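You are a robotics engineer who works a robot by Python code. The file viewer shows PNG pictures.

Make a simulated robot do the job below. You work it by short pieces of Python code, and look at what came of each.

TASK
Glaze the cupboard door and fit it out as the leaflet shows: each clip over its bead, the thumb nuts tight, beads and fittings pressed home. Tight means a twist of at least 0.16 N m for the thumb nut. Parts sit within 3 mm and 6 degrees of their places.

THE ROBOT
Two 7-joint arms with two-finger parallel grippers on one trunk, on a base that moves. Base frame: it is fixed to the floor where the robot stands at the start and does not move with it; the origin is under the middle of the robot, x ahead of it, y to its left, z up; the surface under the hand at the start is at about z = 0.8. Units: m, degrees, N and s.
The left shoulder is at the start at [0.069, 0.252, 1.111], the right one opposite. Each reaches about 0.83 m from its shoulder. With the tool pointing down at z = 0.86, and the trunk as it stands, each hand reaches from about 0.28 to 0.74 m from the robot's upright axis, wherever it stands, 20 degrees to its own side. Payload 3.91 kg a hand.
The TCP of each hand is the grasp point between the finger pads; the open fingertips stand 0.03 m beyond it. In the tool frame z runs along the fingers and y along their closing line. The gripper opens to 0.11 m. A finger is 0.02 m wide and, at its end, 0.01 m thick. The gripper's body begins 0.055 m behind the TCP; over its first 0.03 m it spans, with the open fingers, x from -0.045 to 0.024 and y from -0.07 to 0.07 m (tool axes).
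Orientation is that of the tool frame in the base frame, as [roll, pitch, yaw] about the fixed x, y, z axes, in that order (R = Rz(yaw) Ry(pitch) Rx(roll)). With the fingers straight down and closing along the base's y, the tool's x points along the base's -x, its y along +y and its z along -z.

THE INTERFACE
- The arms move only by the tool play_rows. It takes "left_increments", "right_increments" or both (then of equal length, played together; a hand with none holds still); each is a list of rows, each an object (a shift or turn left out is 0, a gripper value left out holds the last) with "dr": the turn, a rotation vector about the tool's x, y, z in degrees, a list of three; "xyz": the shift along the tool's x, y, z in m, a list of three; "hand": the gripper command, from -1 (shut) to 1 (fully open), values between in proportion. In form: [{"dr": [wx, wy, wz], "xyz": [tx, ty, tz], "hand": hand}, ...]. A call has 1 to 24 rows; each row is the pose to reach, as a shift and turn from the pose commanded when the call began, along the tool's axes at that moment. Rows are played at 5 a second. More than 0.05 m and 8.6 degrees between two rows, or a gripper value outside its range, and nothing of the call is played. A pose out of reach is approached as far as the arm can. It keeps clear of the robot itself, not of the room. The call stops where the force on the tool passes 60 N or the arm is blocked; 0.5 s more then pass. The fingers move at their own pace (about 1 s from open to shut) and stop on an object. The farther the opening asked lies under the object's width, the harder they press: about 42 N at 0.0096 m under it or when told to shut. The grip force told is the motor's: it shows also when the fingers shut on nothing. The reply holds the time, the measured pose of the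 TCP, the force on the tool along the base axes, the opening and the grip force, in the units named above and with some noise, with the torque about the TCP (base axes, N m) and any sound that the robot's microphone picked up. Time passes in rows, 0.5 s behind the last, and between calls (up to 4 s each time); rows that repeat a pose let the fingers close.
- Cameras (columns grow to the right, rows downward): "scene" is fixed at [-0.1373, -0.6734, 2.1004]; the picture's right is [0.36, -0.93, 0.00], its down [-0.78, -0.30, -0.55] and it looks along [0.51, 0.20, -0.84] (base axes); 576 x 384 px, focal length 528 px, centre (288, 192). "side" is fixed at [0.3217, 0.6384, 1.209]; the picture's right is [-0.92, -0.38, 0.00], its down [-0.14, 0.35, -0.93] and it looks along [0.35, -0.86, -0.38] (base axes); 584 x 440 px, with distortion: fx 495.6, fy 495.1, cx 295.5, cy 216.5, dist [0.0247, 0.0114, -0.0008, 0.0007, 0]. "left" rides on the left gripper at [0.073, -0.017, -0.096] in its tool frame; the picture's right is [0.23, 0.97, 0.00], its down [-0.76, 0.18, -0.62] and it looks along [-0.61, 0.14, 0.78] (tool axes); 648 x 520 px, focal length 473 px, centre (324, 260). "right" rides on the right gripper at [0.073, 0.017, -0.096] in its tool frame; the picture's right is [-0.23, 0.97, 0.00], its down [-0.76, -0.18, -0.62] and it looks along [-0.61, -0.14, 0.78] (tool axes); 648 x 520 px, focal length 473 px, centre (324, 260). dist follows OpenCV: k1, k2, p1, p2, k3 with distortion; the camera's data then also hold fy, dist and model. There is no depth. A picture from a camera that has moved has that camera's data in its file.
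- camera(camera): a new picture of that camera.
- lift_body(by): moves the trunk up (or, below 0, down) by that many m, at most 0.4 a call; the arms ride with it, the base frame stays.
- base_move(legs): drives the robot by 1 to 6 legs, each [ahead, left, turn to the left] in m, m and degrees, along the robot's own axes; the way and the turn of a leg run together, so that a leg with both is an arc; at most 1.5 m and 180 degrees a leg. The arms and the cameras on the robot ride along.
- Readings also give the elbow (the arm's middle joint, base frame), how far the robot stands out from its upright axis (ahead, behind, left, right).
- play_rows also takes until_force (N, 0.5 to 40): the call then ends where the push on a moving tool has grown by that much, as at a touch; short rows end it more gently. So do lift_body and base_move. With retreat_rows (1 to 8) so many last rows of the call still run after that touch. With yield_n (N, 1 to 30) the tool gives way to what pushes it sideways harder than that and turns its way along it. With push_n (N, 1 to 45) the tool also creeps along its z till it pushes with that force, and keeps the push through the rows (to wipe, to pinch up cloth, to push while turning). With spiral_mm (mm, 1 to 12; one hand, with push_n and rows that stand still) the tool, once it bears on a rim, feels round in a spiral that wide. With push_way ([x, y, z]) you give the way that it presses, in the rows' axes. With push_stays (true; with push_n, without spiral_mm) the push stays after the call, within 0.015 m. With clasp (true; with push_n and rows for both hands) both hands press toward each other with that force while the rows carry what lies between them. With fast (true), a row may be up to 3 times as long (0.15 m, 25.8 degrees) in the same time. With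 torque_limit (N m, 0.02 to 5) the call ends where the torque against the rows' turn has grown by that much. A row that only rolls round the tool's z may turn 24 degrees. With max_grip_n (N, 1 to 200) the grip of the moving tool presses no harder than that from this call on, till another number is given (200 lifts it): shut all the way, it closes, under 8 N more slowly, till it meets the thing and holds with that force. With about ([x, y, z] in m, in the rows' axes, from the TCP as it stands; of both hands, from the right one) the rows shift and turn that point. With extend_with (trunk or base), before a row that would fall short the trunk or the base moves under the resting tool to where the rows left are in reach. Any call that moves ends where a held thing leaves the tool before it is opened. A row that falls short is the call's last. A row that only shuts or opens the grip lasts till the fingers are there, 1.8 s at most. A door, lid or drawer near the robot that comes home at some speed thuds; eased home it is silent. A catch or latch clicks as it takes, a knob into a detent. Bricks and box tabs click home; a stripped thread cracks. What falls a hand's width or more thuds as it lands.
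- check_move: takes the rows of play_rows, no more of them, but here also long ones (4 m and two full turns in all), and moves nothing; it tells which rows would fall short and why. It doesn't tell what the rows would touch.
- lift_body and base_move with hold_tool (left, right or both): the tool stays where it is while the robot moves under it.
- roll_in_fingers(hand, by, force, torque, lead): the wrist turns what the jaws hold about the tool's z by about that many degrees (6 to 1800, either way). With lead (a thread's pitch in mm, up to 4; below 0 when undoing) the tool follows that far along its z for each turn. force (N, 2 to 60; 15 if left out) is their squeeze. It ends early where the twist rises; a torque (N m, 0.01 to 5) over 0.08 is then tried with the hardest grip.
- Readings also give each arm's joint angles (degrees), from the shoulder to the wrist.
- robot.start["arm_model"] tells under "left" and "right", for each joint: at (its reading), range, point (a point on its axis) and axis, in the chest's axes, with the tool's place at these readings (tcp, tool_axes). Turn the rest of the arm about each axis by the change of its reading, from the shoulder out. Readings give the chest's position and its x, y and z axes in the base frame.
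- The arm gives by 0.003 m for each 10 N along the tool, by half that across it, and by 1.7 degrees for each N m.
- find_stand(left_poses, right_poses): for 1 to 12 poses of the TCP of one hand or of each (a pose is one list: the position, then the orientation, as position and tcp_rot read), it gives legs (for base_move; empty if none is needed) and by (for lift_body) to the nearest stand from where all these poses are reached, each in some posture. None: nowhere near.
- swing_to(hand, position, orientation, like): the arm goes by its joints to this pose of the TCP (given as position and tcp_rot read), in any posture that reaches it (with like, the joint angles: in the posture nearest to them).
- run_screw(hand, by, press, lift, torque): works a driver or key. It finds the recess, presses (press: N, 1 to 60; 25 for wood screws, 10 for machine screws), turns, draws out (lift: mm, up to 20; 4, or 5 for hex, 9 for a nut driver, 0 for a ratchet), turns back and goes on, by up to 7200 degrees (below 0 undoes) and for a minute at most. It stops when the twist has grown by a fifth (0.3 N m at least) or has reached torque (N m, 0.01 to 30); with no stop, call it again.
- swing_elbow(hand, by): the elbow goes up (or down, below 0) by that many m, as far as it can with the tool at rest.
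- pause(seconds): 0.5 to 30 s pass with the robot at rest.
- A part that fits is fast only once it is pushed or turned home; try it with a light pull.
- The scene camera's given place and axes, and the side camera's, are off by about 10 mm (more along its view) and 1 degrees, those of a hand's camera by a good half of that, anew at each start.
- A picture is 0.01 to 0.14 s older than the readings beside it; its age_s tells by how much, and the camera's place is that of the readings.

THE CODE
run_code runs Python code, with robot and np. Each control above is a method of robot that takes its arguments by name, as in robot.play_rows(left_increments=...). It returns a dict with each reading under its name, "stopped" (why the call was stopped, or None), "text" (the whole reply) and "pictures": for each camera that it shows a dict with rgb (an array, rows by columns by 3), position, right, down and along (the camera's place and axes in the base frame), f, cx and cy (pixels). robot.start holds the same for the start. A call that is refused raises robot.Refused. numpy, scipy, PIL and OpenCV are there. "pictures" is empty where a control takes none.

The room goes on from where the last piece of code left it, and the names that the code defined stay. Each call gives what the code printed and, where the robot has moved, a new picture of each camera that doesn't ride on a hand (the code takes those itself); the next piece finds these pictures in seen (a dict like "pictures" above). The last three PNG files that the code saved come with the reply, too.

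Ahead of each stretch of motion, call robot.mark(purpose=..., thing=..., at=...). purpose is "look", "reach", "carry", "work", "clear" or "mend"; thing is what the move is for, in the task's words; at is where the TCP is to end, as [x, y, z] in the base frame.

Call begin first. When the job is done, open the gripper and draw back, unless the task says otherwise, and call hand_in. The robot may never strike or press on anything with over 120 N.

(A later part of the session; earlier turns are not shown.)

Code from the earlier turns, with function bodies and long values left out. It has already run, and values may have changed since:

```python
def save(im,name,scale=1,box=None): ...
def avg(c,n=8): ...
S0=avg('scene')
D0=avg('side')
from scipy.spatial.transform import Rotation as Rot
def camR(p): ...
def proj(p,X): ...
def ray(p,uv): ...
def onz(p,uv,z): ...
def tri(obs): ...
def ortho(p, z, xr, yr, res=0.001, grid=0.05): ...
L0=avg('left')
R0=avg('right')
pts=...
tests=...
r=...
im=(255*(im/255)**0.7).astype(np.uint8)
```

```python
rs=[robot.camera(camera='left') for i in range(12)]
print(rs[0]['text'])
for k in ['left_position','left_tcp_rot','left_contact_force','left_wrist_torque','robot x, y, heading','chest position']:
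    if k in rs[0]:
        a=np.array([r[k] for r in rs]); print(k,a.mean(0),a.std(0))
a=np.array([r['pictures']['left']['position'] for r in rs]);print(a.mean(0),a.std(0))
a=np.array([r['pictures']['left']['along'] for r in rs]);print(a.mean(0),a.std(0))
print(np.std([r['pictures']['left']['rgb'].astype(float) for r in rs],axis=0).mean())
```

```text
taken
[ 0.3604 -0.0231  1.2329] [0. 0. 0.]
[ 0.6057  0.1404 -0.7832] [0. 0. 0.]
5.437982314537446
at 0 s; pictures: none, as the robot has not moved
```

```python
import time
YAW0=-22.8
def Rz(a): return Rot.from_euler('z',a,degrees=True).as_matrix()
def Ry(a): return Rot.from_euler('y',a,degrees=True).as_matrix()
def Rx(a): return Rot.from_euler('x',a,degrees=True).as_matrix()
def Rv(v): return Rot.from_rotvec(np.asarray(v,float),degrees=True).as_matrix()
def rv(R): return Rot.from_matrix(R).as_rotvec(degrees=True)
def eul(R): return Rot.from_matrix(R).as_euler('xyz',degrees=True)
def fe(e): return Rot.from_euler('xyz',e,degrees=True).as_matrix()
def W(n,t,z): return Rz(YAW0)@np.array([n,t,z],float)     # counter frame -> base frame
def C(p): return Rz(-YAW0)@np.asarray(p,float)
DOWN=np.diag([-1.,1,-1])
def TR(yaw=0,tilt=0,tdir=None):
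    # tool down; yaw (counter frame) is the way the camera looks; tilt leans the fingers out toward tdir
    if tdir is None: tdir=yaw
    ax=Rz(YAW0+tdir)@np.array([0,-1.,0])
    return Rv(ax*tilt)@Rz(YAW0+yaw)@DOWN
ST=dict(robot.start)
def upd(r):
    for k,v in r.items():
        if k not in('pictures','text'): ST[k]=v
    return r
def pose(h): return np.array(ST[h+'_position'],float),fe(ST[h+'_tcp_rot'])
AM=robot.start['arm_model']
def fk(h,q,links=False):
    m=AM[h]; R=np.eye(3);t=np.zeros(3);ps=[];ax=[]
    for i in range(7):
        a=np.array(m['axis'][i]);a=a/np.linalg.norm(a);p=np.array(m['point'][i])
        ps.append(R@p+t);ax.append(R@a)
        Ri=Rv(a*(q[i]-m['at'][i])); t=R@(p-Ri@p)+t; R=R@Ri
    T=np.array(m['tool_axes']).T
    P_=R@np.array(m['tcp'])+t; R_=R@T
    return (P_,R_,np.array(ps),np.array(ax)) if links else (P_,R_)
def chest(): return np.array(ST['chest position']),np.array(ST['chest axes']).T
for h in ['left','right']:
    cp,cR=chest(); p,R=fk(h,ST[h+'_joint angles']); print(cp+cR@p,eul(cR@R),ST[h+'_position'])
def ik(h,p,R,q0,ch=None,it=60,margin=3):
    cp,cR=ch if ch is not None else chest()
    p=cR.T@(np.asarray(p)-cp);R=cR.T@R; q=np.array(q0,float); rg=np.array(AM[h]['range'])
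    for k in range(it):
        P_,R_,ps,ax=fk(h,q,True)
        e=np.r_[p-P_,0.2*np.radians(rv(R@R_.T))]
        if np.linalg.norm(e)<2e-4: break
        J=np.vstack([np.cross(ax,P_-ps).T,0.2*ax.T])
        w=np.ones(7)
        for rep in range(3):
            Jw=J*w; dq=np.degrees(w*(Jw.T@np.linalg.solve(Jw@Jw.T+2e-4*np.eye(6),e)))
            bad=((q<=rg[:,0]+margin+1e-6)&(dq<0))|((q>=rg[:,1]-margin-1e-6)&(dq>0))
            if not bad.any(): break
            w[bad]=0
        dq*=min(1,15/max(1e-9,np.abs(dq).max())); q=np.clip(q+dq,rg[:,0]+margin,rg[:,1]-margin)
    P_,R_,ps,ax=fk(h,q,True)
    return q,np.linalg.norm(p-P_),np.linalg.norm(rv(R@R_.T)),cp+ps@cR.T
def chest_at(n,t,head,z=1.1207,fwd=0.052,tilt=28.97):
    Rb=Rz(YAW0+head); return W(n,t,0)+Rb@np.array([fwd,0,z]),Rb@Ry(tilt)
def mkpath(p0,R0,wps,v=0.045,w=7.8,blend=0.06,nmin=2,ease=True):
    # wps: list of (p,R); returns dense smooth path sampled into rows
    Ps=[np.asarray(p0,float)]+[np.asarray(x[0],float) for x in wps];Rs=[R0]+[x[1] for x in wps]
    dp=[];dq=[];seg=[]
    for i in range(len(Ps)-1):
        r_=rv(Rs[i].T@Rs[i+1]); L=max(np.linalg.norm(Ps[i+1]-Ps[i])/v,np.linalg.norm(r_)/w,0.05)
        k=max(2,int(np.ceil(L*20)))
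        for s in np.arange(k)/k:
            dp.append(Ps[i]+(Ps[i+1]-Ps[i])*s);dq.append(Rot.from_matrix(Rs[i]@Rv(r_*s)).as_quat());seg.append(i+s)
    dp.append(Ps[-1]);dq.append(Rot.from_matrix(Rs[-1]).as_quat());seg.append(len(Ps)-1)
    dp=np.array(dp);dq=np.array(dq);seg=np.array(seg)
    for i in range(1,len(dq)):
        if dq[i]@dq[i-1]<0:dq[i]*=-1
    hw=int(blend/v*20)
    if hw>0 and len(wps)>1:
        N=len(dp);sp=dp.copy();sq=dq.copy()
        for i in range(N):
            k=min(hw,i,N-1-i); sp[i]=dp[i-k:i+k+1].mean(0);sq[i]=dq[i-k:i+k+1].mean(0)
        dp,dq=sp,sq/np.linalg.norm(sq,axis=1,keepdims=True)
    rots=Rot.from_quat(dq)
    ds=np.maximum(np.linalg.norm(np.diff(dp,axis=0),axis=1)/v,np.degrees((rots[:-1].inv()*rots[1:]).magnitude())/w)+1e-9
    return dict(p=dp,q=dq,s=np.r_[0,np.cumsum(ds)],seg=seg,nmin=nmin,ease=ease)
def nrows(pa): return max(pa['nmin'],int(np.ceil(pa['s'][-1]+(1.0 if pa['ease'] else 0))))
def sample(pa,n=None):
    n=n or nrows(pa); wt=np.ones(n)
    if pa['ease'] and n>=3: wt[0]=0.6;wt[-1]=0.4
    ss=np.cumsum(wt)/wt.sum()*pa['s'][-1]; out=[]
    for s in ss:
        p=np.array([np.interp(s,pa['s'],pa['p'][:,j]) for j in range(3)]);q=np.array([np.interp(s,pa['s'],pa['q'][:,j]) for j in range(4)])
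        out.append((p,Rot.from_quat(q).as_matrix(),np.interp(s,pa['s'],pa['seg'])))
    return out
def torows(p0,R0,poses,hands=None):
    rows=[]
    for i,x in enumerate(poses):
        d={'xyz':[float(a) for a in R0.T@(x[0]-p0)],'dr':[float(a) for a in rv(R0.T@x[1])]}
        if hands is not None and hands[i] is not None: d['hand']=float(hands[i])
        rows.append(d)
    return rows
def op(wd): return float(np.clip(wd/0.055-1,-1,1))
# pane: reach tests
for st in [(0.12,-0.15,0),(0.10,-0.1,-10),(0.17,-0.1,-10)]:
    ch=chest_at(*st); q=ST['right_joint angles']
    for name,p,R in [('grasp',W(0.70,-0.53,1.03),TR(0)),('lift',W(0.68,-0.50,1.13),TR(0)),('mid',W(0.64,-0.3,1.1),TR(45,20,0)),('in45',W(0.66,-0.14,0.99),TR(90,45,0)),('in18',W(0.62,-0.14,0.90),TR(90,72,0))]:
        q,e,er,ps=ik('right',p,R,q,ch); print(st,name,q.round(0),round(e,4),round(er,1),C(ps[3]).round(2))
```

```text
[ 0.4332 -0.0069  1.1371] [-179.9702    0.0658 -179.8714] [0.4328, -0.0063, 1.1355]
[ 0.3278 -0.3936  1.1582] [ 179.9927    0.0391 -179.9976] [0.3265, -0.3928, 1.1573]
(0.12, -0.15, 0) grasp [ -18.  141.   35.   77.  -53.   76. -162.] 0.0001 0.0 [ 0.4  -0.6   1.27]
(0.12, -0.15, 0) lift [ -10.  144.   38.   76.  -48.   87. -160.] 0.0 0.0 [ 0.38 -0.58  1.32]
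(0.12, -0.15, 0) mid [ -28.  144.   78.  106.  -81.   83. -156.] 0.0001 0.0 [ 0.43 -0.57  1.26]
(0.12, -0.15, 0) in45 [ -47.  144.   77.  124. -133.   65. -169.] 0.0859 15.9 [ 0.47 -0.57  1.17]
(0.12, -0.15, 0) in18 [ -63.  144.   76.  131. -161.   72. -169.] 0.082 23.0 [ 0.48 -0.57  1.09]
(0.1, -0.1, -10) grasp [ -55.  144.   99.   58.  -92.  100. -166.] 0.0187 4.0 [ 0.37 -0.58  1.15]
(0.1, -0.1, -10) lift [ -45.  144.   99.   61.  -87.  107. -160.] 0.0267 5.8 [ 0.36 -0.58  1.2 ]
(0.1, -0.1, -10) mid [ -48.  144.  100.   99.  -94.   90. -167.] 0.0409 7.0 [ 0.37 -0.58  1.18]
(0.1, -0.1, -10) in45 [ -62.  144.   87.  125. -150.   65. -169.] 0.1019 24.1 [ 0.38 -0.58  1.11]
(0.1, -0.1, -10) in18 [ -63.  144.   76.  127. -161.   59. -169.] 0.095 24.3 [ 0.38 -0.58  1.09]
(0.17, -0.1, -10) grasp [ -24.  144.   44.   75.  -56.   79. -166.] 0.0001 0.0 [ 0.4  -0.58  1.26]
(0.17, -0.1, -10) lift [ -18.  144.   54.   74.  -56.   92. -162.] 0.0001 0.0 [ 0.38 -0.57  1.29]
(0.17, -0.1, -10) mid [ -34.  144.   87.  110.  -83.   85. -160.] 0.0057 1.2 [ 0.42 -0.57  1.24]
(0.17, -0.1, -10) in45 [ -45.  144.   74.  130. -135.   59. -169.] 0.0922 17.8 [ 0.44 -0.58  1.18]
(0.17, -0.1, -10) in18 [ -63.  144.   76.  136. -161.   69. -169.] 0.0867 24.2 [ 0.45 -0.58  1.09]
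at 0 s; pictures: none, as the robot has not moved
```

```python
for st in [(0.12,-0.15,0),(0.10,-0.1,-10),(0.17,-0.1,-10),(0.05,-0.15,0)]:
    ch=chest_at(*st); q=ST['right_joint angles']
    for name,p,R in [('grasp',W(0.70,-0.53,1.03),TR(0)),('lift',W(0.68,-0.50,1.13),TR(0)),('mid',W(0.64,-0.3,1.1),TR(-45,20,0)),('in45',W(0.66,-0.14,0.99),TR(-90,45,0)),('in18',W(0.62,-0.14,0.90),TR(-90,72,0))]:
        q,e,er,ps=ik('right',p,R,q,ch); print(st,name,q.round(0),round(e,4),round(er,1),C(ps[3]).round(2))
def allik(h,p,R,ch=None,n=40,seed=0):
    rg=np.array(AM[h]['range']);rs=np.random.RandomState(seed);out=[]
    for i in range(n):
        q,e,er,ps=ik(h,p,R,rs.uniform(rg[:,0],rg[:,1]),ch)
        if e<1e-3 and er<0.3: out.append((q,ps))
    return sorted(out,key=lambda x:x[0][0])
for q,ps in allik('right',W(0.70,-0.53,1.03),TR(0),chest_at(0.12,-0.15,0)): print(q.round(0),C(ps[3]).round(2))
```

```text
(0.12, -0.15, 0) grasp [ -18.  141.   35.   77.  -53.   76. -162.] 0.0001 0.0 [ 0.4  -0.6   1.27]
(0.12, -0.15, 0) lift [ -10.  144.   38.   76.  -48.   87. -160.] 0.0 0.0 [ 0.38 -0.58  1.32]
(0.12, -0.15, 0) mid [-28. 144.  78. 106. -81.  83. -66.] 0.0001 0.0 [ 0.43 -0.57  1.26]
(0.12, -0.15, 0) in45 [ -63.  144.   95.  120. -131.   87.    4.] 0.1276 11.4 [ 0.48 -0.57  1.1 ]
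(0.12, -0.15, 0) in18 [ -63.  144.   76.  131. -161.   72.   10.] 0.082 23.1 [ 0.48 -0.57  1.09]
(0.1, -0.1, -10) grasp [ -55.  144.   99.   58.  -92.  100. -166.] 0.0187 4.0 [ 0.37 -0.58  1.15]
(0.1, -0.1, -10) lift [ -45.  144.   99.   61.  -87.  107. -160.] 0.0267 5.8 [ 0.36 -0.58  1.2 ]
(0.1, -0.1, -10) mid [-48. 144. 100.  99. -93.  90. -77.] 0.0411 7.0 [ 0.37 -0.58  1.18]
(0.1, -0.1, -10) in45 [ -63.  144.  100.  117. -135.   80.   -9.] 0.1676 12.0 [ 0.38 -0.58  1.11]
(0.1, -0.1, -10) in18 [ -63.  144.   77.  126. -161.   58.    3.] 0.094 23.4 [ 0.38 -0.58  1.09]
(0.17, -0.1, -10) grasp [ -24.  144.   44.   75.  -56.   79. -166.] 0.0001 0.0 [ 0.4  -0.58  1.26]
(0.17, -0.1, -10) lift [ -18.  144.   54.   74.  -56.   92. -162.] 0.0001 0.0 [ 0.38 -0.57  1.29]
(0.17, -0.1, -10) mid [-34. 144.  87. 110. -83.  85. -70.] 0.0057 1.2 [ 0.42 -0.57  1.24]
(0.17, -0.1, -10) in45 [ -49.  144.   80.  127. -127.   76.    9.] 0.1387 12.0 [ 0.44 -0.58  1.16]
(0.17, -0.1, -10) in18 [ -63.  144.   76.  136. -161.   68.    6.] 0.0862 24.0 [ 0.45 -0.58  1.09]
(0.05, -0.15, 0) grasp [ -45.  144.   77.   51.  -78.   95. -166.] 0.0001 0.0 [ 0.4  -0.57  1.18]
(0.05, -0.15, 0) lift [ -40.  144.   90.   55.  -83.  108. -160.] 0.0062 1.6 [ 0.39 -0.57  1.21]
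(0.05, -0.15, 0) mid [-37. 144.  85.  93. -88.  85. -74.] 0.026 4.2 [ 0.38 -0.57  1.22]
(0.05, -0.15, 0) in45 [ -51.  144.   82.  109. -129.   74.    3.] 0.1518 11.9 [ 0.4  -0.57  1.16]
(0.05, -0.15, 0) in18 [ -63.  144.   77.  121. -161.   63.    7.] 0.0861 22.3 [ 0.41 -0.57  1.09]
[ -58.  130.  105.   77.   88. -107.   27.] [ 0.42 -0.64  1.13]
[ -55.  130.  100.   77.   91. -105.   27.] [ 0.42 -0.64  1.14]
[-27. 134.  52.  77. 115. -85.  23.] [ 0.41 -0.62  1.24]
[ -25.  135.   49.   77.  -62.   83. -158.] [ 0.41 -0.62  1.24]
[-22. 137.  44.  77. 121. -81.  21.] [ 0.4  -0.61  1.26]
[-19. 140.  37.  77. 126. -77.  19.] [ 0.4  -0.6   1.27]
[-18. 141.  35.  77. 127. -76.  18.] [ 0.4  -0.6   1.27]
[ -16.  144.   28.   77.  -47.   73. -165.] [ 0.4  -0.59  1.29]
[-16. 144.  28.  77. 133. -73.  15.] [ 0.4  -0.59  1.29]
[-16. 144.  28.  77. 133. -73.  15.] [ 0.4  -0.59  1.29]
[-16. 144.  28.  77. 133. -73.  15.] [ 0.4  -0.59  1.29]
[-16. 144.  28.  77. 133. -73.  15.] [ 0.4  -0.59  1.29]
[ 115.   48.  -64.   77.  -98.  112. -153.] [ 0.43 -0.63  1.11]
[ 115.   48.  -64.   77.   82. -112.   27.] [ 0.43 -0.63  1.11]
[ 119.   49.  -71.   77.  -94.  109. -153.] [ 0.43 -0.64  1.12]
[ 123.   50.  -77.   77.   89. -106.   27.] [ 0.42 -0.64  1.13]
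[ 132.   51.  -91.   77.  -84.  100. -153.] [ 0.42 -0.64  1.16]
[ 140.   50. -105.   77.  -77.   95. -154.] [ 0.41 -0.64  1.19]
[ 147.   48. -116.   77.  -71.   90. -155.] [ 0.41 -0.63  1.21]
[ 147.   48. -116.   77.  -71.   90. -155.] [ 0.41 -0.63  1.21]
[150. -18. 121.  77.  57.  79. 132.] [ 0.48 -0.32  1.26]
[158. -11. 138.  77.  41.  70. 140.] [ 0.46 -0.36  1.3 ]
[158. -11. 138.  77.  41.  70. 140.] [ 0.46 -0.36  1.3 ]
[160.  -9. 143.  77.  35.  68. 143.] [ 0.45 -0.37  1.31]
[161.  -8. 144.  77.  34.  67. 144.] [ 0.45 -0.37  1.32]
at 0 s; pictures: none, as the robot has not moved
```

```python
for st in [(0.12,-0.15,0),(0.15,-0.1,-10),(0.12,-0.25,0)]:
  for sg in (1,-1):
    ch=chest_at(*st); q=[125,50,-85,77,-85,100,-153]
    for name,p,R in [('grasp',W(0.70,-0.53,1.03),TR(0)),('lift',W(0.68,-0.50,1.13),TR(0)),('mid',W(0.64,-0.3,1.1),TR(sg*45,20,0)),('in45',W(0.66,-0.14,0.99),TR(sg*90,45,0)),('in18',W(0.62,-0.14,0.90),TR(sg*90,72,0))]:
        q,e,er,ps=ik('right',p,R,q,ch); print(st,sg,name,q.round(0),round(e,4),round(er,1),C(ps[3]).round(2))
```

```text
(0.12, -0.15, 0) 1 grasp [ 128.   51.  -85.   77.  -87.  103. -153.] 0.0 0.0 [ 0.42 -0.64  1.15]
(0.12, -0.15, 0) 1 lift [ 139.   47.  -85.   76.  -81.  112. -148.] 0.0 0.0 [ 0.42 -0.62  1.2 ]
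(0.12, -0.15, 0) 1 mid [ 137.   37.  -83.  106.  -90.   96. -155.] 0.0 0.0 [ 0.46 -0.58  1.2 ]
(0.12, -0.15, 0) 1 in45 [ 133.   12. -102.  108. -125.   84. -169.] 0.0 0.0 [ 0.51 -0.44  1.18]
(0.12, -0.15, 0) 1 in18 [ 124.    1. -123.  116. -161.  100. -141.] 0.0002 0.0 [ 0.52 -0.39  1.13]
(0.12, -0.15, 0) -1 grasp [ 128.   51.  -85.   77.  -87.  103. -153.] 0.0 0.0 [ 0.42 -0.64  1.15]
(0.12, -0.15, 0) -1 lift [ 139.   47.  -85.   76.  -81.  112. -148.] 0.0 0.0 [ 0.42 -0.62  1.2 ]
(0.12, -0.15, 0) -1 mid [140.  37. -87. 106. -88.  93. -65.] 0.0 0.0 [ 0.45 -0.58  1.21]
(0.12, -0.15, 0) -1 in45 [ 128.   13.  -97.  108. -128.   88.    8.] 0.0001 0.0 [ 0.52 -0.45  1.16]
(0.12, -0.15, 0) -1 in18 [ 124.    1. -123.  116. -161.  100.   39.] 0.0 0.0 [ 0.52 -0.39  1.13]
(0.15, -0.1, -10) 1 grasp [ 128.   41.  -85.   69.  -87.  102. -161.] 0.0001 0.0 [ 0.41 -0.6   1.15]
(0.15, -0.1, -10) 1 lift [ 137.   37.  -83.   68.  -83.  112. -157.] 0.0 0.0 [ 0.41 -0.58  1.2 ]
(0.15, -0.1, -10) 1 mid [ 134.   32.  -80.  105.  -91.   96. -162.] 0.0001 0.0 [ 0.43 -0.56  1.19]
(0.15, -0.1, -10) 1 in45 [ 138.    8. -105.  111. -123.   76. -169.] 0.0001 0.0 [ 0.48 -0.43  1.21]
(0.15, -0.1, -10) 1 in18 [ 130.   -5. -128.  119. -161.   96. -136.] 0.0 0.0 [ 0.51 -0.37  1.16]
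(0.15, -0.1, -10) -1 grasp [ 128.   41.  -85.   69.  -87.  102. -161.] 0.0001 0.0 [ 0.41 -0.6   1.15]
(0.15, -0.1, -10) -1 lift [ 137.   37.  -83.   68.  -83.  112. -157.] 0.0 0.0 [ 0.41 -0.58  1.2 ]
(0.15, -0.1, -10) -1 mid [137.  32. -83. 105. -89.  93. -72.] 0.0 0.0 [ 0.43 -0.56  1.2 ]
(0.15, -0.1, -10) -1 in45 [ 125.   10.  -93.  111. -130.   87.    3.] 0.0001 0.0 [ 0.5  -0.45  1.14]
(0.15, -0.1, -10) -1 in18 [ 130.   -5. -128.  119. -161.   96.   44.] 0.0 0.0 [ 0.51 -0.37  1.16]
(0.12, -0.25, 0) 1 grasp [ 128.   42.  -85.   82.  -85.  102. -139.] 0.0 0.0 [ 0.45 -0.7   1.15]
(0.12, -0.25, 0) 1 lift [ 137.   37.  -81.   79.  -79.  112. -135.] 0.0 0.0 [ 0.46 -0.68  1.2 ]
(0.12, -0.25, 0) 1 mid [ 136.   20.  -82.   98.  -92.   98. -148.] 0.0 0.0 [ 0.5  -0.59  1.21]
(0.12, -0.25, 0) 1 in45 [ 133.   -5. -102.   90. -121.   83. -169.] 0.0 0.0 [ 0.51 -0.44  1.19]
(0.12, -0.25, 0) 1 in18 [ 126.  -16. -123.   98. -150.   96. -140.] 0.0 0.0 [ 0.5  -0.39  1.13]
(0.12, -0.25, 0) -1 grasp [ 128.   42.  -85.   82.  -85.  102. -139.] 0.0 0.0 [ 0.45 -0.7   1.15]
(0.12, -0.25, 0) -1 lift [ 137.   37.  -81.   79.  -79.  112. -135.] 0.0 0.0 [ 0.46 -0.68  1.2 ]
(0.12, -0.25, 0) -1 mid [139.  21. -85.  98. -90.  95. -58.] 0.0001 0.0 [ 0.49 -0.59  1.22]
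(0.12, -0.25, 0) -1 in45 [ 129.   -5.  -97.   90. -125.   87.    8.] 0.0 0.0 [ 0.51 -0.45  1.16]
(0.12, -0.25, 0) -1 in18 [ 122.  -13. -119.   98. -155.   98.   35.] 0.0 0.0 [ 0.51 -0.4   1.11]
at 0 s; pictures: none, as the robot has not moved
```

```python
PICS=[dict(L0,h='left'),dict(R0,h='right')]
def snap(c,n=4):
    p=avg(c,n); p['h']=c; p['t']=ST['time']
    if c in('left','right'): p['tcp']=pose(c); PICS.append(p); p['i']=len(PICS)-1
    return p
def brief(r):
    upd(r)
    print('t',r.get('time'),'stopped:',r['stopped'])
    for h in('left','right'):
        if h+'_position' in r: print(' ',h,'C',C(r[h+'_position']),'rot',r[h+'_tcp_rot'],'F',r[h+'_contact_force'],'T',r[h+'_wrist_torque'],'open',r[h+'_opening'],r[h+'_gripper_force'],'q',r[h+'_joint angles'])
    known=('time','left_','right_','trunk travel','robot x','stands out','chest')
    for l in r['text'].split('\n'):
        if not l.startswith(known): print('  >',l)
    return r
def leg_to(n,t,head):
    x,y,hd=ST['robot x, y, heading']; d=Rz(-hd)@(W(n,t,0)-np.array([x,y,0])); th=YAW0+head-hd
    k=1 if abs(th)<1e-3 else np.radians(th/2)/np.sin(np.radians(th/2))
    v=Rz(-th/2)@d*k; return [float(v[0]),float(v[1]),float(th)]
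print([C(onz(L0,uv,0.805)) for uv in [(185,0),(492,224)]])
robot.mark(purpose='reach',thing='pane',at=list(W(0.393,-0.50,1.157)))
lg=leg_to(0.14,-0.06,-8);print(lg)
r=brief(robot.base_move(legs=[lg]))
print(r['robot x, y, heading'],W(0.14,-0.06,0),r['stands out'])
L1=snap('left');R1=snap('right')
save(L1,'a.png',2);save(R1,'b.png',2)
```

```text
[array([0.4663, 0.0699, 0.805 ]), array([0.4684, 0.4357, 0.805 ])]
[0.1331054868130318, -0.07804597142169002, -30.8]
t 2.3 stopped: None
  left C [ 0.567  -0.1342  1.1354] rot [-180.0, -0.1, 148.7] F [-0.3, -1.0, 0.1] T [0.03, -0.01, -0.01] open 0.11 0.1 q [139.6, 10.3, -77.3, 89.9, -69.0, 105.5, -95.1]
  right C [ 0.4047 -0.4983  1.1569] rot [-180.0, 0.1, 148.7] F [0.2, 0.4, 0.7] T [0.01, 0.02, 0.0] open 0.1102 0.1 q [36.3, 113.8, 24.1, 118.8, -53.0, 103.5, -143.0]
[0.1021, -0.1084, -31.3] [ 0.1058 -0.1096  0.    ] [0.482, 0.299, 0.347, 0.631]
at 2 s; pictures: scene, side, a.png, b.png
```

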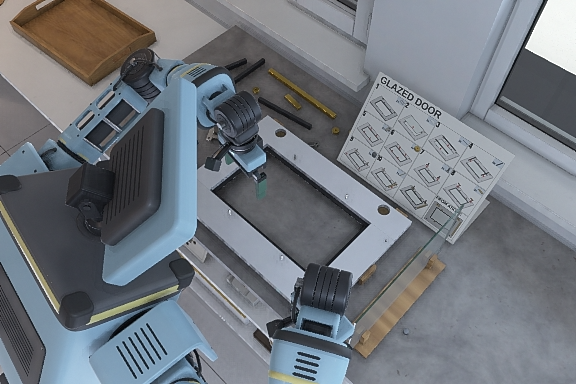

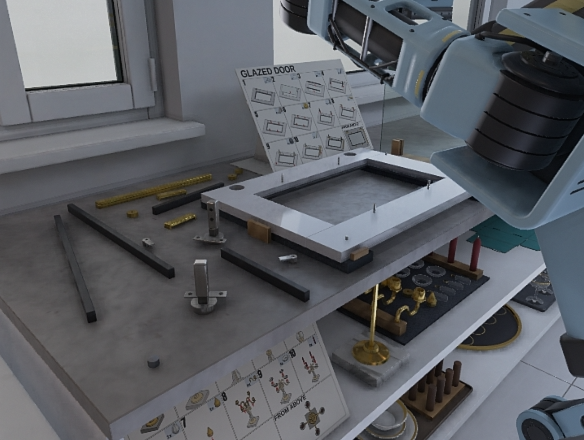

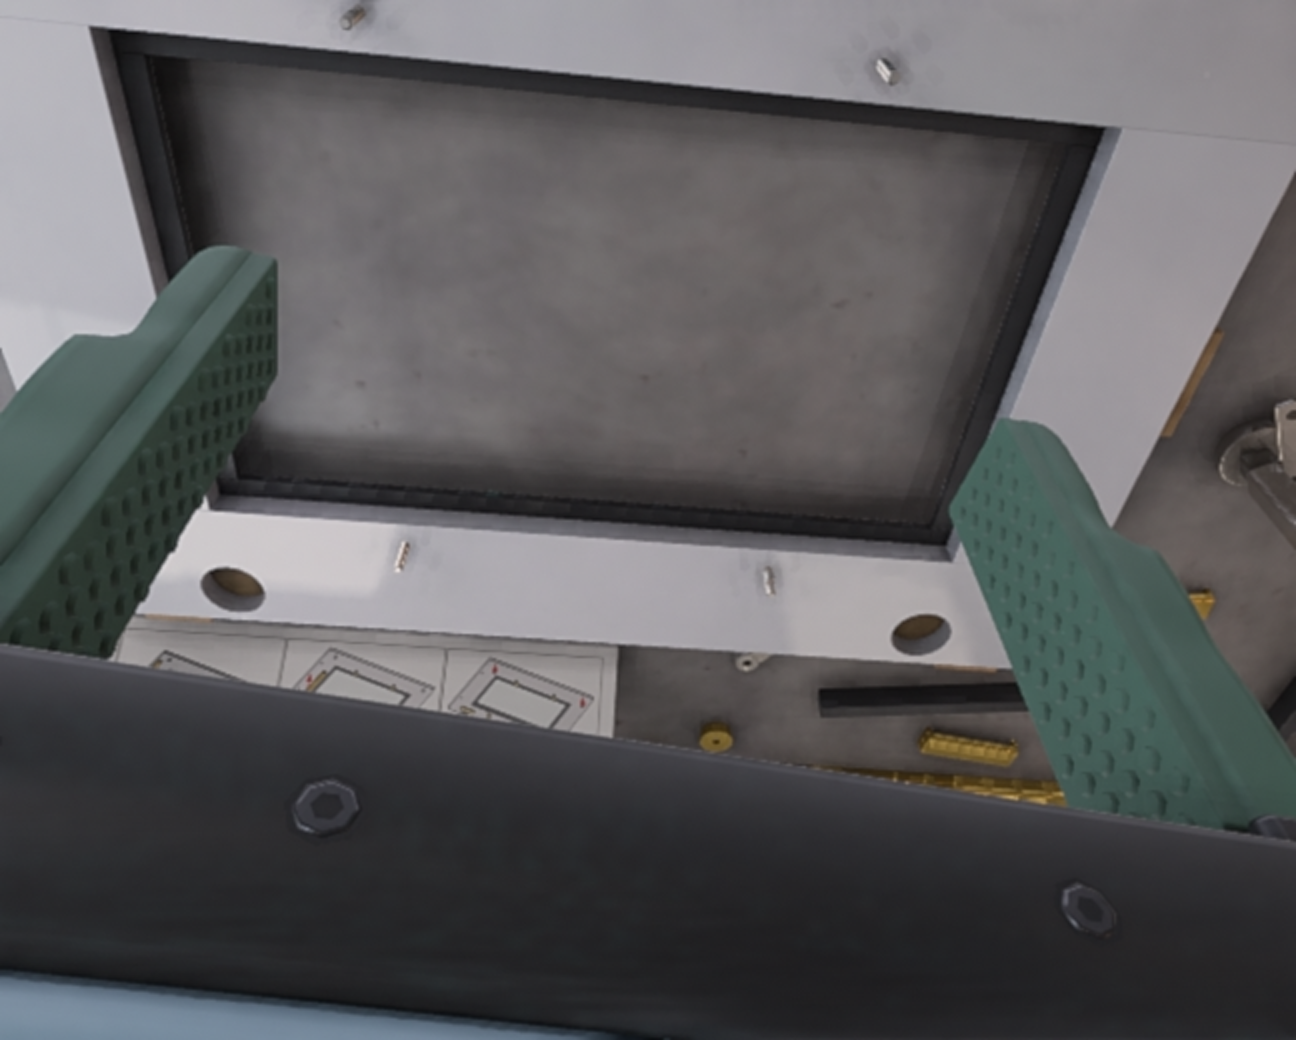

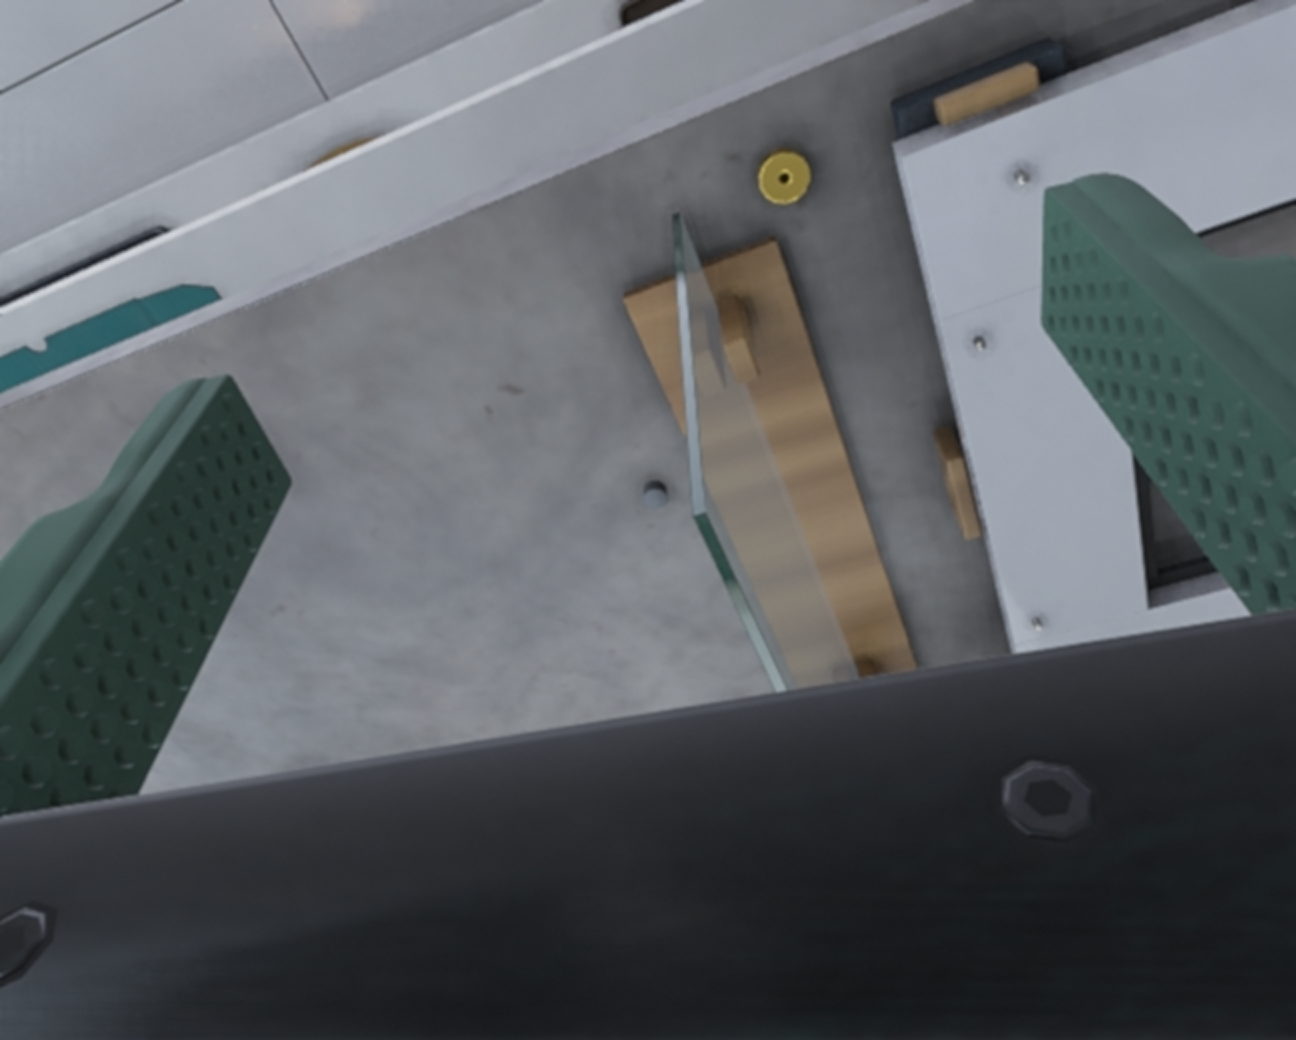

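```python
for k,v in {'TL':[(S0,(380.3,72)),(D0,(235,68.4))],'TR':[(S0,(515,155.8)),(D0,(340,59))],'BL':[(S0,(337,159.7)),(L1,(309,323))],'BR':[(S0,(453,244.2))]}.items():
    print(k,C(tri(v)[0]) if len(v)>1 else C(onz(v[0][0],v[0][1],0.81)))
for k,v in {'paneTN':[(S0,(355,323)),(R1,(350,257))],'paneBN':[(S0,(346,355.5)),(R1,(338.5,107)),(D0,(510.5,181))],'paneTF':[(S0,(463,205)),(D0,(385.5,73))]}.items():
    X,e=tri(v);print(k,C(X),e)
MOUNT={}
for h,p in (('left',L1),('right',R1)):
    pp,R=p['tcp']; MOUNT[h]=(R.T@(p['position']-pp),camR(p)@R); print(h,MOUNT[h])
for h,p in (('left',L0),('right',R0)):
    pp,R=np.array(robot.start[h+'_position']),fe(robot.start[h+'_tcp_rot']); print(h,(R.T@(p['position']-pp),camR(p)@R))
def vcam(h,p,R):
    m,M=MOUNT[h]; Cm=M@R.T
    return dict(position=p+R@m,right=Cm[0],down=Cm[1],along=Cm[2],f=472.9,cx=324.,cy=260.)
```

```text
TL [ 1.0879 -0.1102  1.0702]
TR [ 1.0928 -0.529   1.0688]
BL [ 0.9221 -0.1222  0.8195]
BR [ 0.9309 -0.5363  0.81  ]
paneTN [ 0.4932 -0.5203  1.0449] [array([0. , 0.5]), array([1.5, 0.7])]
paneBN [ 0.5034 -0.5201  0.81  ] [array([ 1.4, -2.5]), array([5.7, 7.5]), array([6.1, 2.6])]
paneTF [ 0.9049 -0.5126  1.0421] [array([ 1. , -5.2]), array([3.5, 2.7])]
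left (array([ 0.0735, -0.0155, -0.0961]), array([[ 0.2278,  0.9737,  0.0004],
       [-0.7599,  0.1781, -0.6251],
       [-0.6088,  0.1421,  0.7805]]))
right (array([ 0.073,  0.014, -0.097]), array([[-0.2285,  0.9736,  0.0008],
       [-0.7627, -0.1785, -0.6216],
       [-0.605 , -0.1426,  0.7833]]))
left (array([ 0.0726, -0.0164, -0.0973]), array([[ 0.2248,  0.9744,  0.0041],
       [-0.7618,  0.1784, -0.6228],
       [-0.6076,  0.1369,  0.7824]]))
right (array([ 0.0724,  0.0164, -0.0964]), array([[-0.2237,  0.9747,  0.002 ],
       [-0.762 , -0.1736, -0.6238],
       [-0.6077, -0.1411,  0.7816]]))
at 2 s; pictures: none, as the robot has not moved
```

```python
for h in('left','right'):
    p=robot.camera(camera=h)['pictures'][h]; print(h,p['position'],(L1 if h=='left' else R1)['position'])
def nomM(h):
    s=1 if h=='left' else -1
    M=np.array([[0.2265*s,0.974,0],[-0.7615,0.177*s,-0.6233],[-0.6072,0.1412*s,0.7819]]);u,_,vt=np.linalg.svd(M)
    return (np.array([0.073,-0.017*s,-0.096]),u@vt)
MOUNT={h:nomM(h) for h in('left','right')}
leaf=[W(1.088,-0.11,1.07),W(1.093,-0.529,1.069),W(0.931,-0.536,0.81),W(0.922,-0.122,0.815)]
def lookpose(h,cpos,target,px=(310,165),roll=0):
    m,M=MOUNT[h]; a=np.asarray(target)-cpos; a/=np.linalg.norm(a)
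    b=np.array([(px[0]-324)/472.9,(px[1]-260)/472.9,1]);b/=np.linalg.norm(b)
    def fr(f,u):
        r=np.cross(u,f);r/=np.linalg.norm(r);return np.array([r,np.cross(f,r),f]).T
    Cw=Rv(a*roll)@fr(a,np.array([0,0,1.]))@fr(b,np.array([0,1.,0])).T   # cam->world
    R=Cw@M; return cpos-R@m,R
p,R=lookpose('left',W(0.61,-0.22,1.19),W(1.0,-0.325,0.945),(305,170),0)
print(C(p),eul(R),proj(vcam('left',p,R),np.array(leaf)))
q,e,er,ps=ik('left',p,R,ST['left_joint angles']);print(q,e,er,[C(x).round(2) for x in ps[3:]])
p0,R0_=pose('left');rows=torows(p0,R0_,sample(mkpath(p0,R0_,[(p,R)])));print(len(rows));print(robot.check_move(left_increments=rows)['text'])
LOOK1=(p,R)
q,e,er,ps=ik('right',W(0.68,-0.517,1.12),TR(1),[125,50,-85,77,-85,100,-153]);print(q,e,er,[C(x).round(2) for x in ps[3:]])
```

```text
left [ 0.4    -0.3186  1.2316] [ 0.4    -0.3186  1.2316]
right [ 0.1248 -0.5662  1.2538] [ 0.1248 -0.5662  1.2538]
[ 0.7209 -0.2448  1.1463] [171.3639  29.8735 128.6665] [[543.9669 300.4304]
 [155.5157 327.3149]
 [ 91.2994  49.2116]
 [514.8886 -44.1117]]
[ 140.894    -7.5773  -85.5167   58.5572  -99.9613   88.6947 -131.471 ] 4.637031001544859e-05 0.008597725026087896 [array([0.53, 0.06, 1.23]), array([ 0.58, -0.03,  1.26]), array([ 0.63, -0.23,  1.31]), array([ 0.65, -0.23,  1.26])]
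6
every row is in reach
[ 136.4504   41.0073  -83.9197   61.3796  -86.5274  111.659  -167.8128] 1.672457050592381e-05 0.003559368907569297 [array([ 0.4 , -0.55,  1.19]), array([ 0.49, -0.56,  1.23]), array([ 0.68, -0.52,  1.31]), array([ 0.68, -0.52,  1.25])]
at 2 s; pictures: scene, side
```

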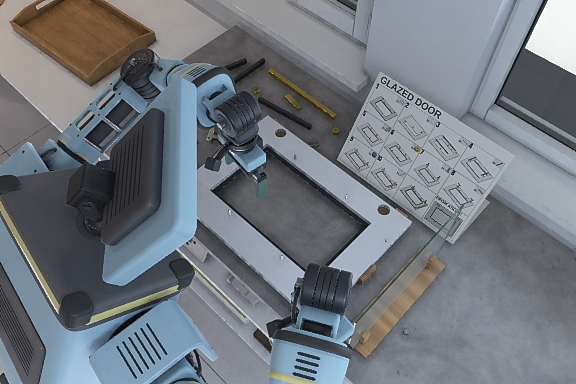

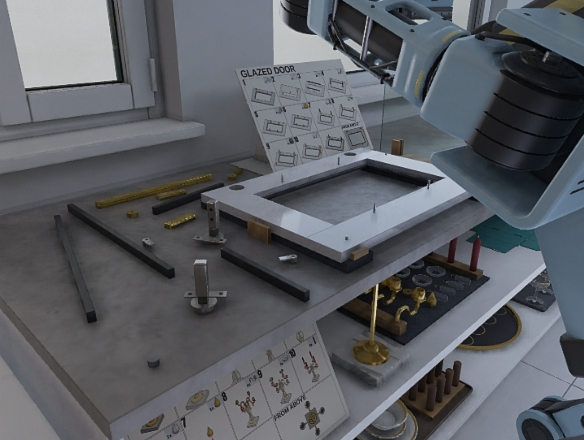

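```python
def cur(h):
    # present TCP pose: from the hand camera's place, averaged with the last reading
    p=robot.camera(camera=h)['pictures'][h]; m,M=MOUNT[h]; R=camR(p).T@M; return np.asarray(p['position'])-R@m,R
CMD={}
def move(h,wps,hand=None,v=0.045,w=7.8,blend=0.06,hold=0,check=True,start=None,ease=True,nmin=2,quiet=False,**kw):
    # hand: None, a width (m) set from the first row, or a list of (waypoint fraction, width)
    p0,R0=start if start is not None else CMD.get(h) or cur(h)
    ps=sample(mkpath(p0,R0,wps,v,w,blend,nmin,ease)); ps+= [ps[-1]]*hold
    hs=[None]*len(ps)
    if hand is not None:
        if np.isscalar(hand): hs=[op(hand)]*len(ps)
        else:
            for f,wd in hand:
                for i,x in enumerate(ps):
                    if x[2]>=f-1e-6: hs[i]=op(wd)
    nch=int(np.ceil(len(ps)/24)); k=int(np.ceil(len(ps)/nch))
    if check and nch==1:
        t=robot.check_move(**{h+'_increments':torows(p0,R0,ps,hs)})['text']
        if 'every row is in reach' not in t: raise Exception(t)
    for c in range(nch):
        part=ps[c*k:(c+1)*k]; rows=torows(p0,R0,part,hs[c*k:(c+1)*k])
        if check and nch>1:
            t=robot.check_move(**{h+'_increments':rows})['text']
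            if 'every row is in reach' not in t: raise Exception('chunk %d '%c+t)
        r=robot.play_rows(**{h+'_increments':rows},**kw); upd(r)
        p0,R0=part[-1][:2]; CMD[h]=(p0,R0)
        if r['stopped'] or 'push_n' in kw or 'yield_n' in kw: CMD.pop(h,None)
        if r['stopped']: break
    if not quiet: brief1(r,h)
    return r
def brief1(r,h):
    upd(r)
    print('t',r.get('time'),'stopped:',r['stopped'],'|',h,'C',C(r[h+'_position']),'rot',r[h+'_tcp_rot'],'F(C)',C(r[h+'_contact_force']).round(1),'T(C)',C(r[h+'_wrist_torque']).round(2),'open',r[h+'_opening'],r[h+'_gripper_force'],'q',r[h+'_joint angles'],'chest',r.get('chest position'))
    known=('time','left_','right_','trunk travel','robot x','stands out','chest')
    for l in r['text'].split('\n'):
        if not l.startswith(known): print('  >',l)
for roll in (-12,12):
    p,R=lookpose('left',W(0.60,-0.25,1.20),W(1.0,-0.325,0.945),(312,190),roll)
    print(C(p),eul(R),proj(vcam('left',p,R),np.array(leaf)).round(0).tolist())
best=[lookpose('left',W(0.60,-0.25,1.20),W(1.0,-0.325,0.945),(312,190),roll) for roll in (-12,12)]
def slope(pr):
    u=proj(vcam('left',*pr),np.array(leaf)); return (u[0,1]-u[1,1])/(u[0,0]-u[1,0])
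p,R=max(best,key=slope)
robot.mark(purpose='look',thing='leaflet',at=list(p))
r=move('left',[(p,R)])
print(cur('left')[0]-p,np.array(r['left_position'])-p)
L2=snap('left',8)
save(L2['rgb'][::-1,::-1][120:520,40:620],'a.png',3)
```

```text
[ 0.7098 -0.264   1.1492] [-176.0767   28.2515  144.5572] [[505.0, 366.0], [120.0, 308.0], [131.0, 21.0], [548.0, 49.0]]
[ 0.7092 -0.2709  1.1503] [161.9514  23.5154 121.983 ] [[565.0, 274.0], [188.0, 372.0], [84.0, 112.0], [476.0, -43.0]]
Traceback (most recent call last):
  File "code14", line 46, in <module>
    r=move('left',[(p,R)])
  File "code14", line 20, in move
    if 'every row is in reach' not in t: raise Exception(t)
                                         ^^^^^^^^^^^^^^^^^^
Exception: left hand would fall short: row 6 (row 6: the arm would meet the robot's body; short by 0.004 m and 1.0 degrees; another posture of the arm reaches the last pose; with extend_with the robot looks for a place from which the rows are in reach)
at 2 s; pictures: scene, side
```

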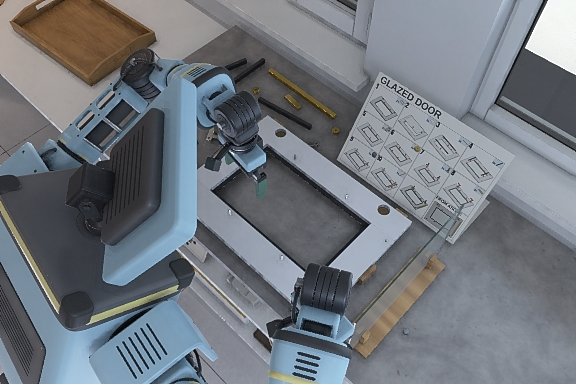

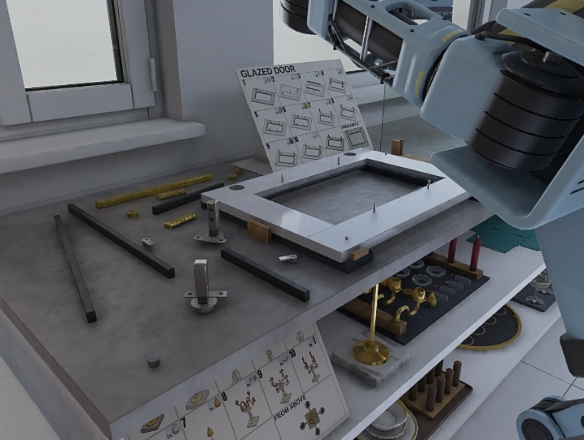

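```python
p,R=lookpose('left',W(0.615,-0.205,1.19),W(1.0,-0.325,0.945),(300,190),-14)
print(C(p),eul(R),proj(vcam('left',p,R),np.array(leaf)).round(0).tolist())
robot.mark(purpose='look',thing='leaflet',at=list(p))
r=move('left',[(p,R)])
print(cur('left')[0]-p,np.array(r['left_position'])-p)
L2=snap('left',10)
save(L2['rgb'][::-1,::-1][120:520,40:620],'a.png',3)
```

```text
[ 0.7235 -0.2283  1.1399] [-174.7746   28.7215  140.8375] [[505.0, 370.0], [118.0, 311.0], [122.0, 28.0], [542.0, 35.0]]
t 3.9 stopped: None | left C [ 0.7226 -0.2307  1.1394] rot [-174.9, 28.7, 140.8] F(C) [-0.1  0.5 -0.4] T(C) [ 0.01 -0.01  0.01] open 0.11 0.1 q [140.0, -0.8, -86.1, 65.4, -94.3, 82.8, -121.2] chest [0.1486, -0.1367, 1.1228]
  > left joints allow a turn about the tool's z of: [50.0, -290.0]
[-0.0017 -0.0001 -0.0017] [-0.0018 -0.0018 -0.0005]
at 4 s; pictures: scene, side, a.png
```

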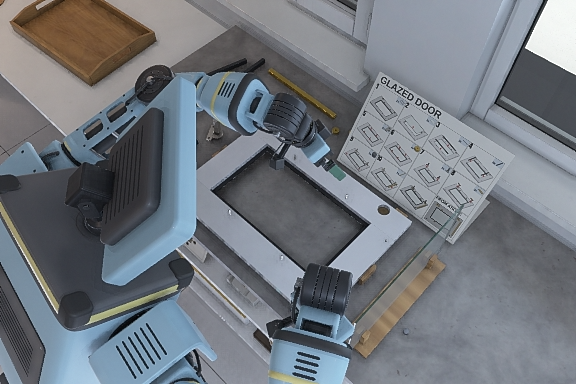

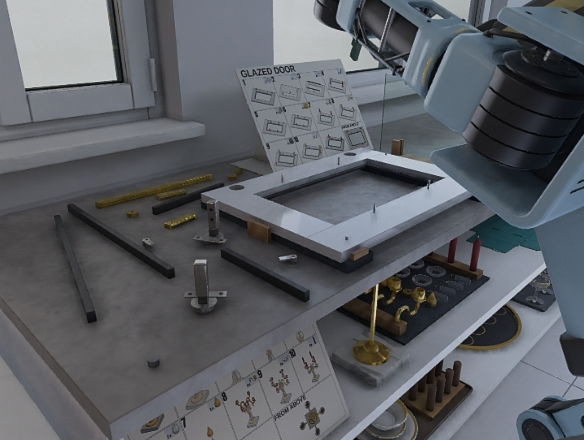

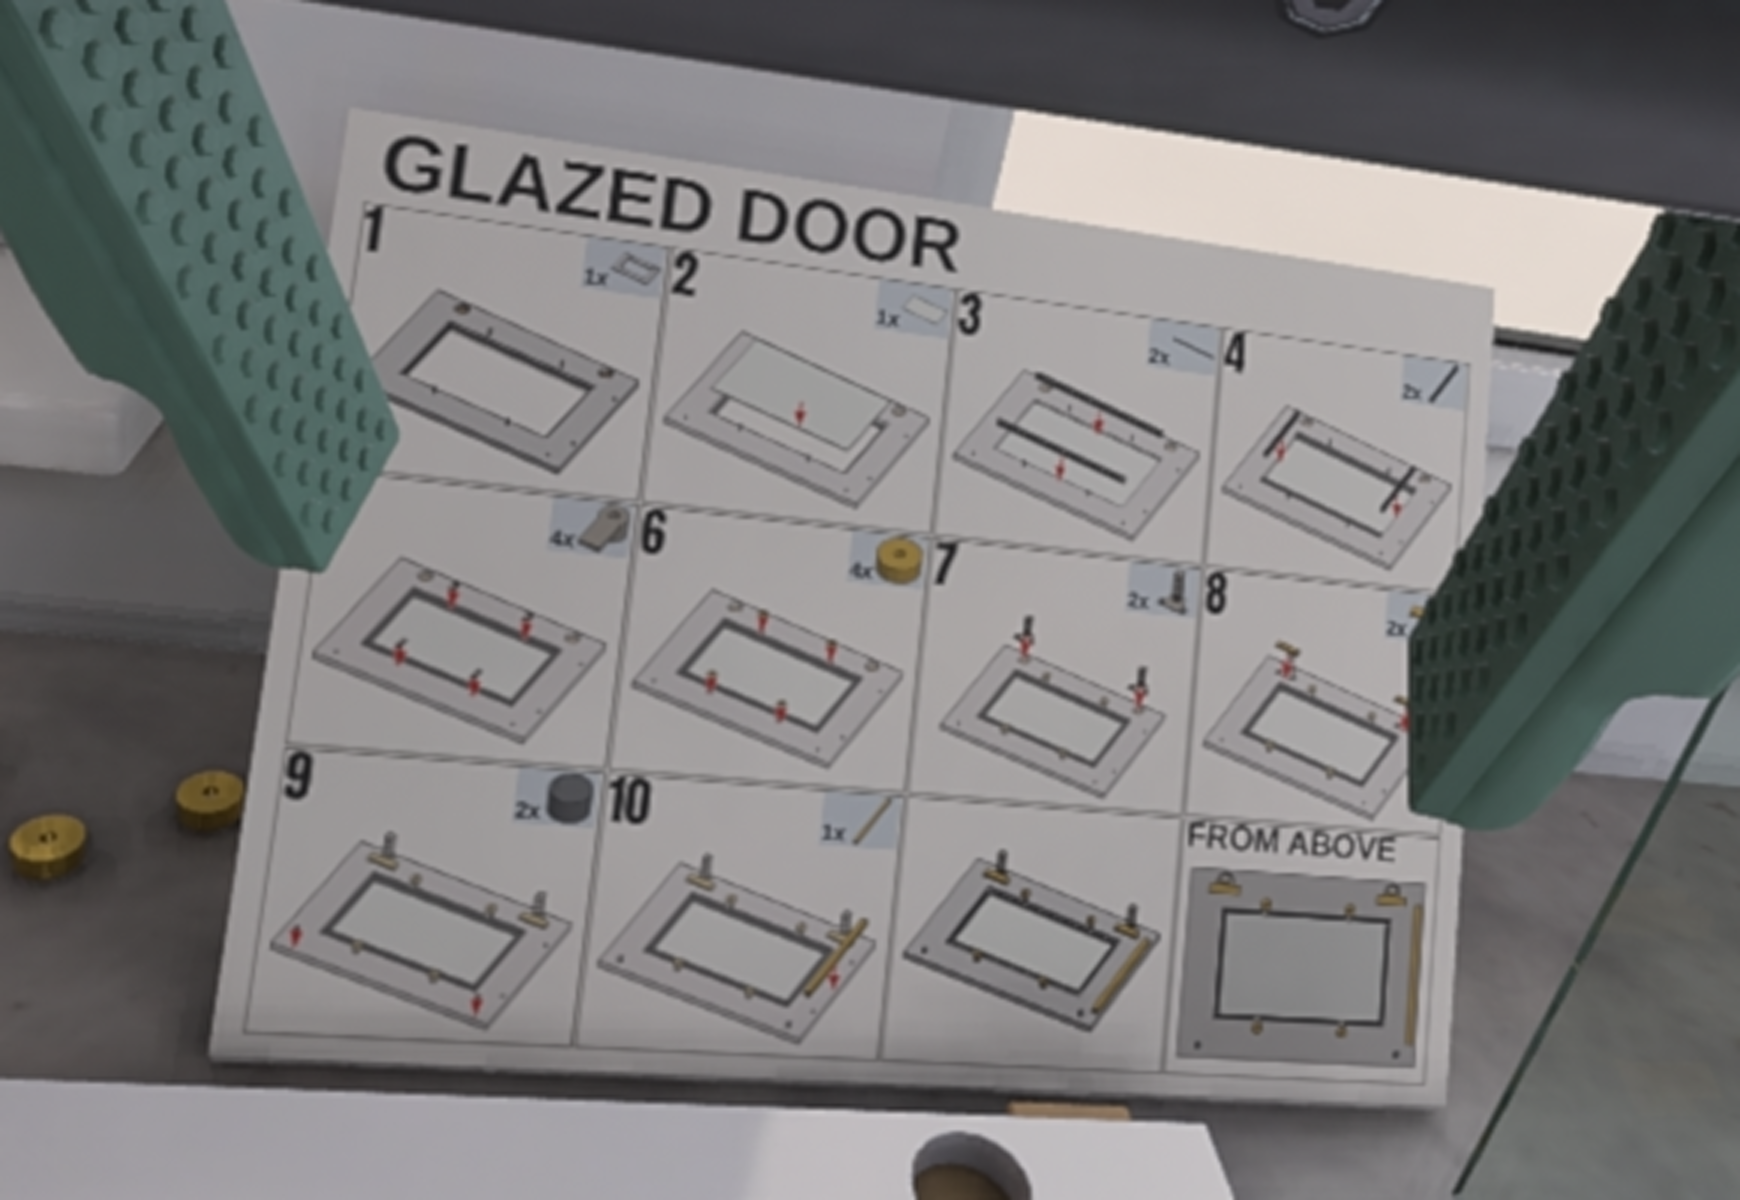

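```python
L2=snap('left',24)
im=L2['rgb'][::-1,::-1]
im2=np.clip((im.astype(float)-20)*1.4,0,255).astype(np.uint8)
save(im2,'a.png',8,(335,375,535,495));save(im2,'b.png',8,(335,280,535,400));save(im2,'c.png',7,(125,270,355,480))
```

```text
at 4 s; pictures: a.png, b.png, c.png
```

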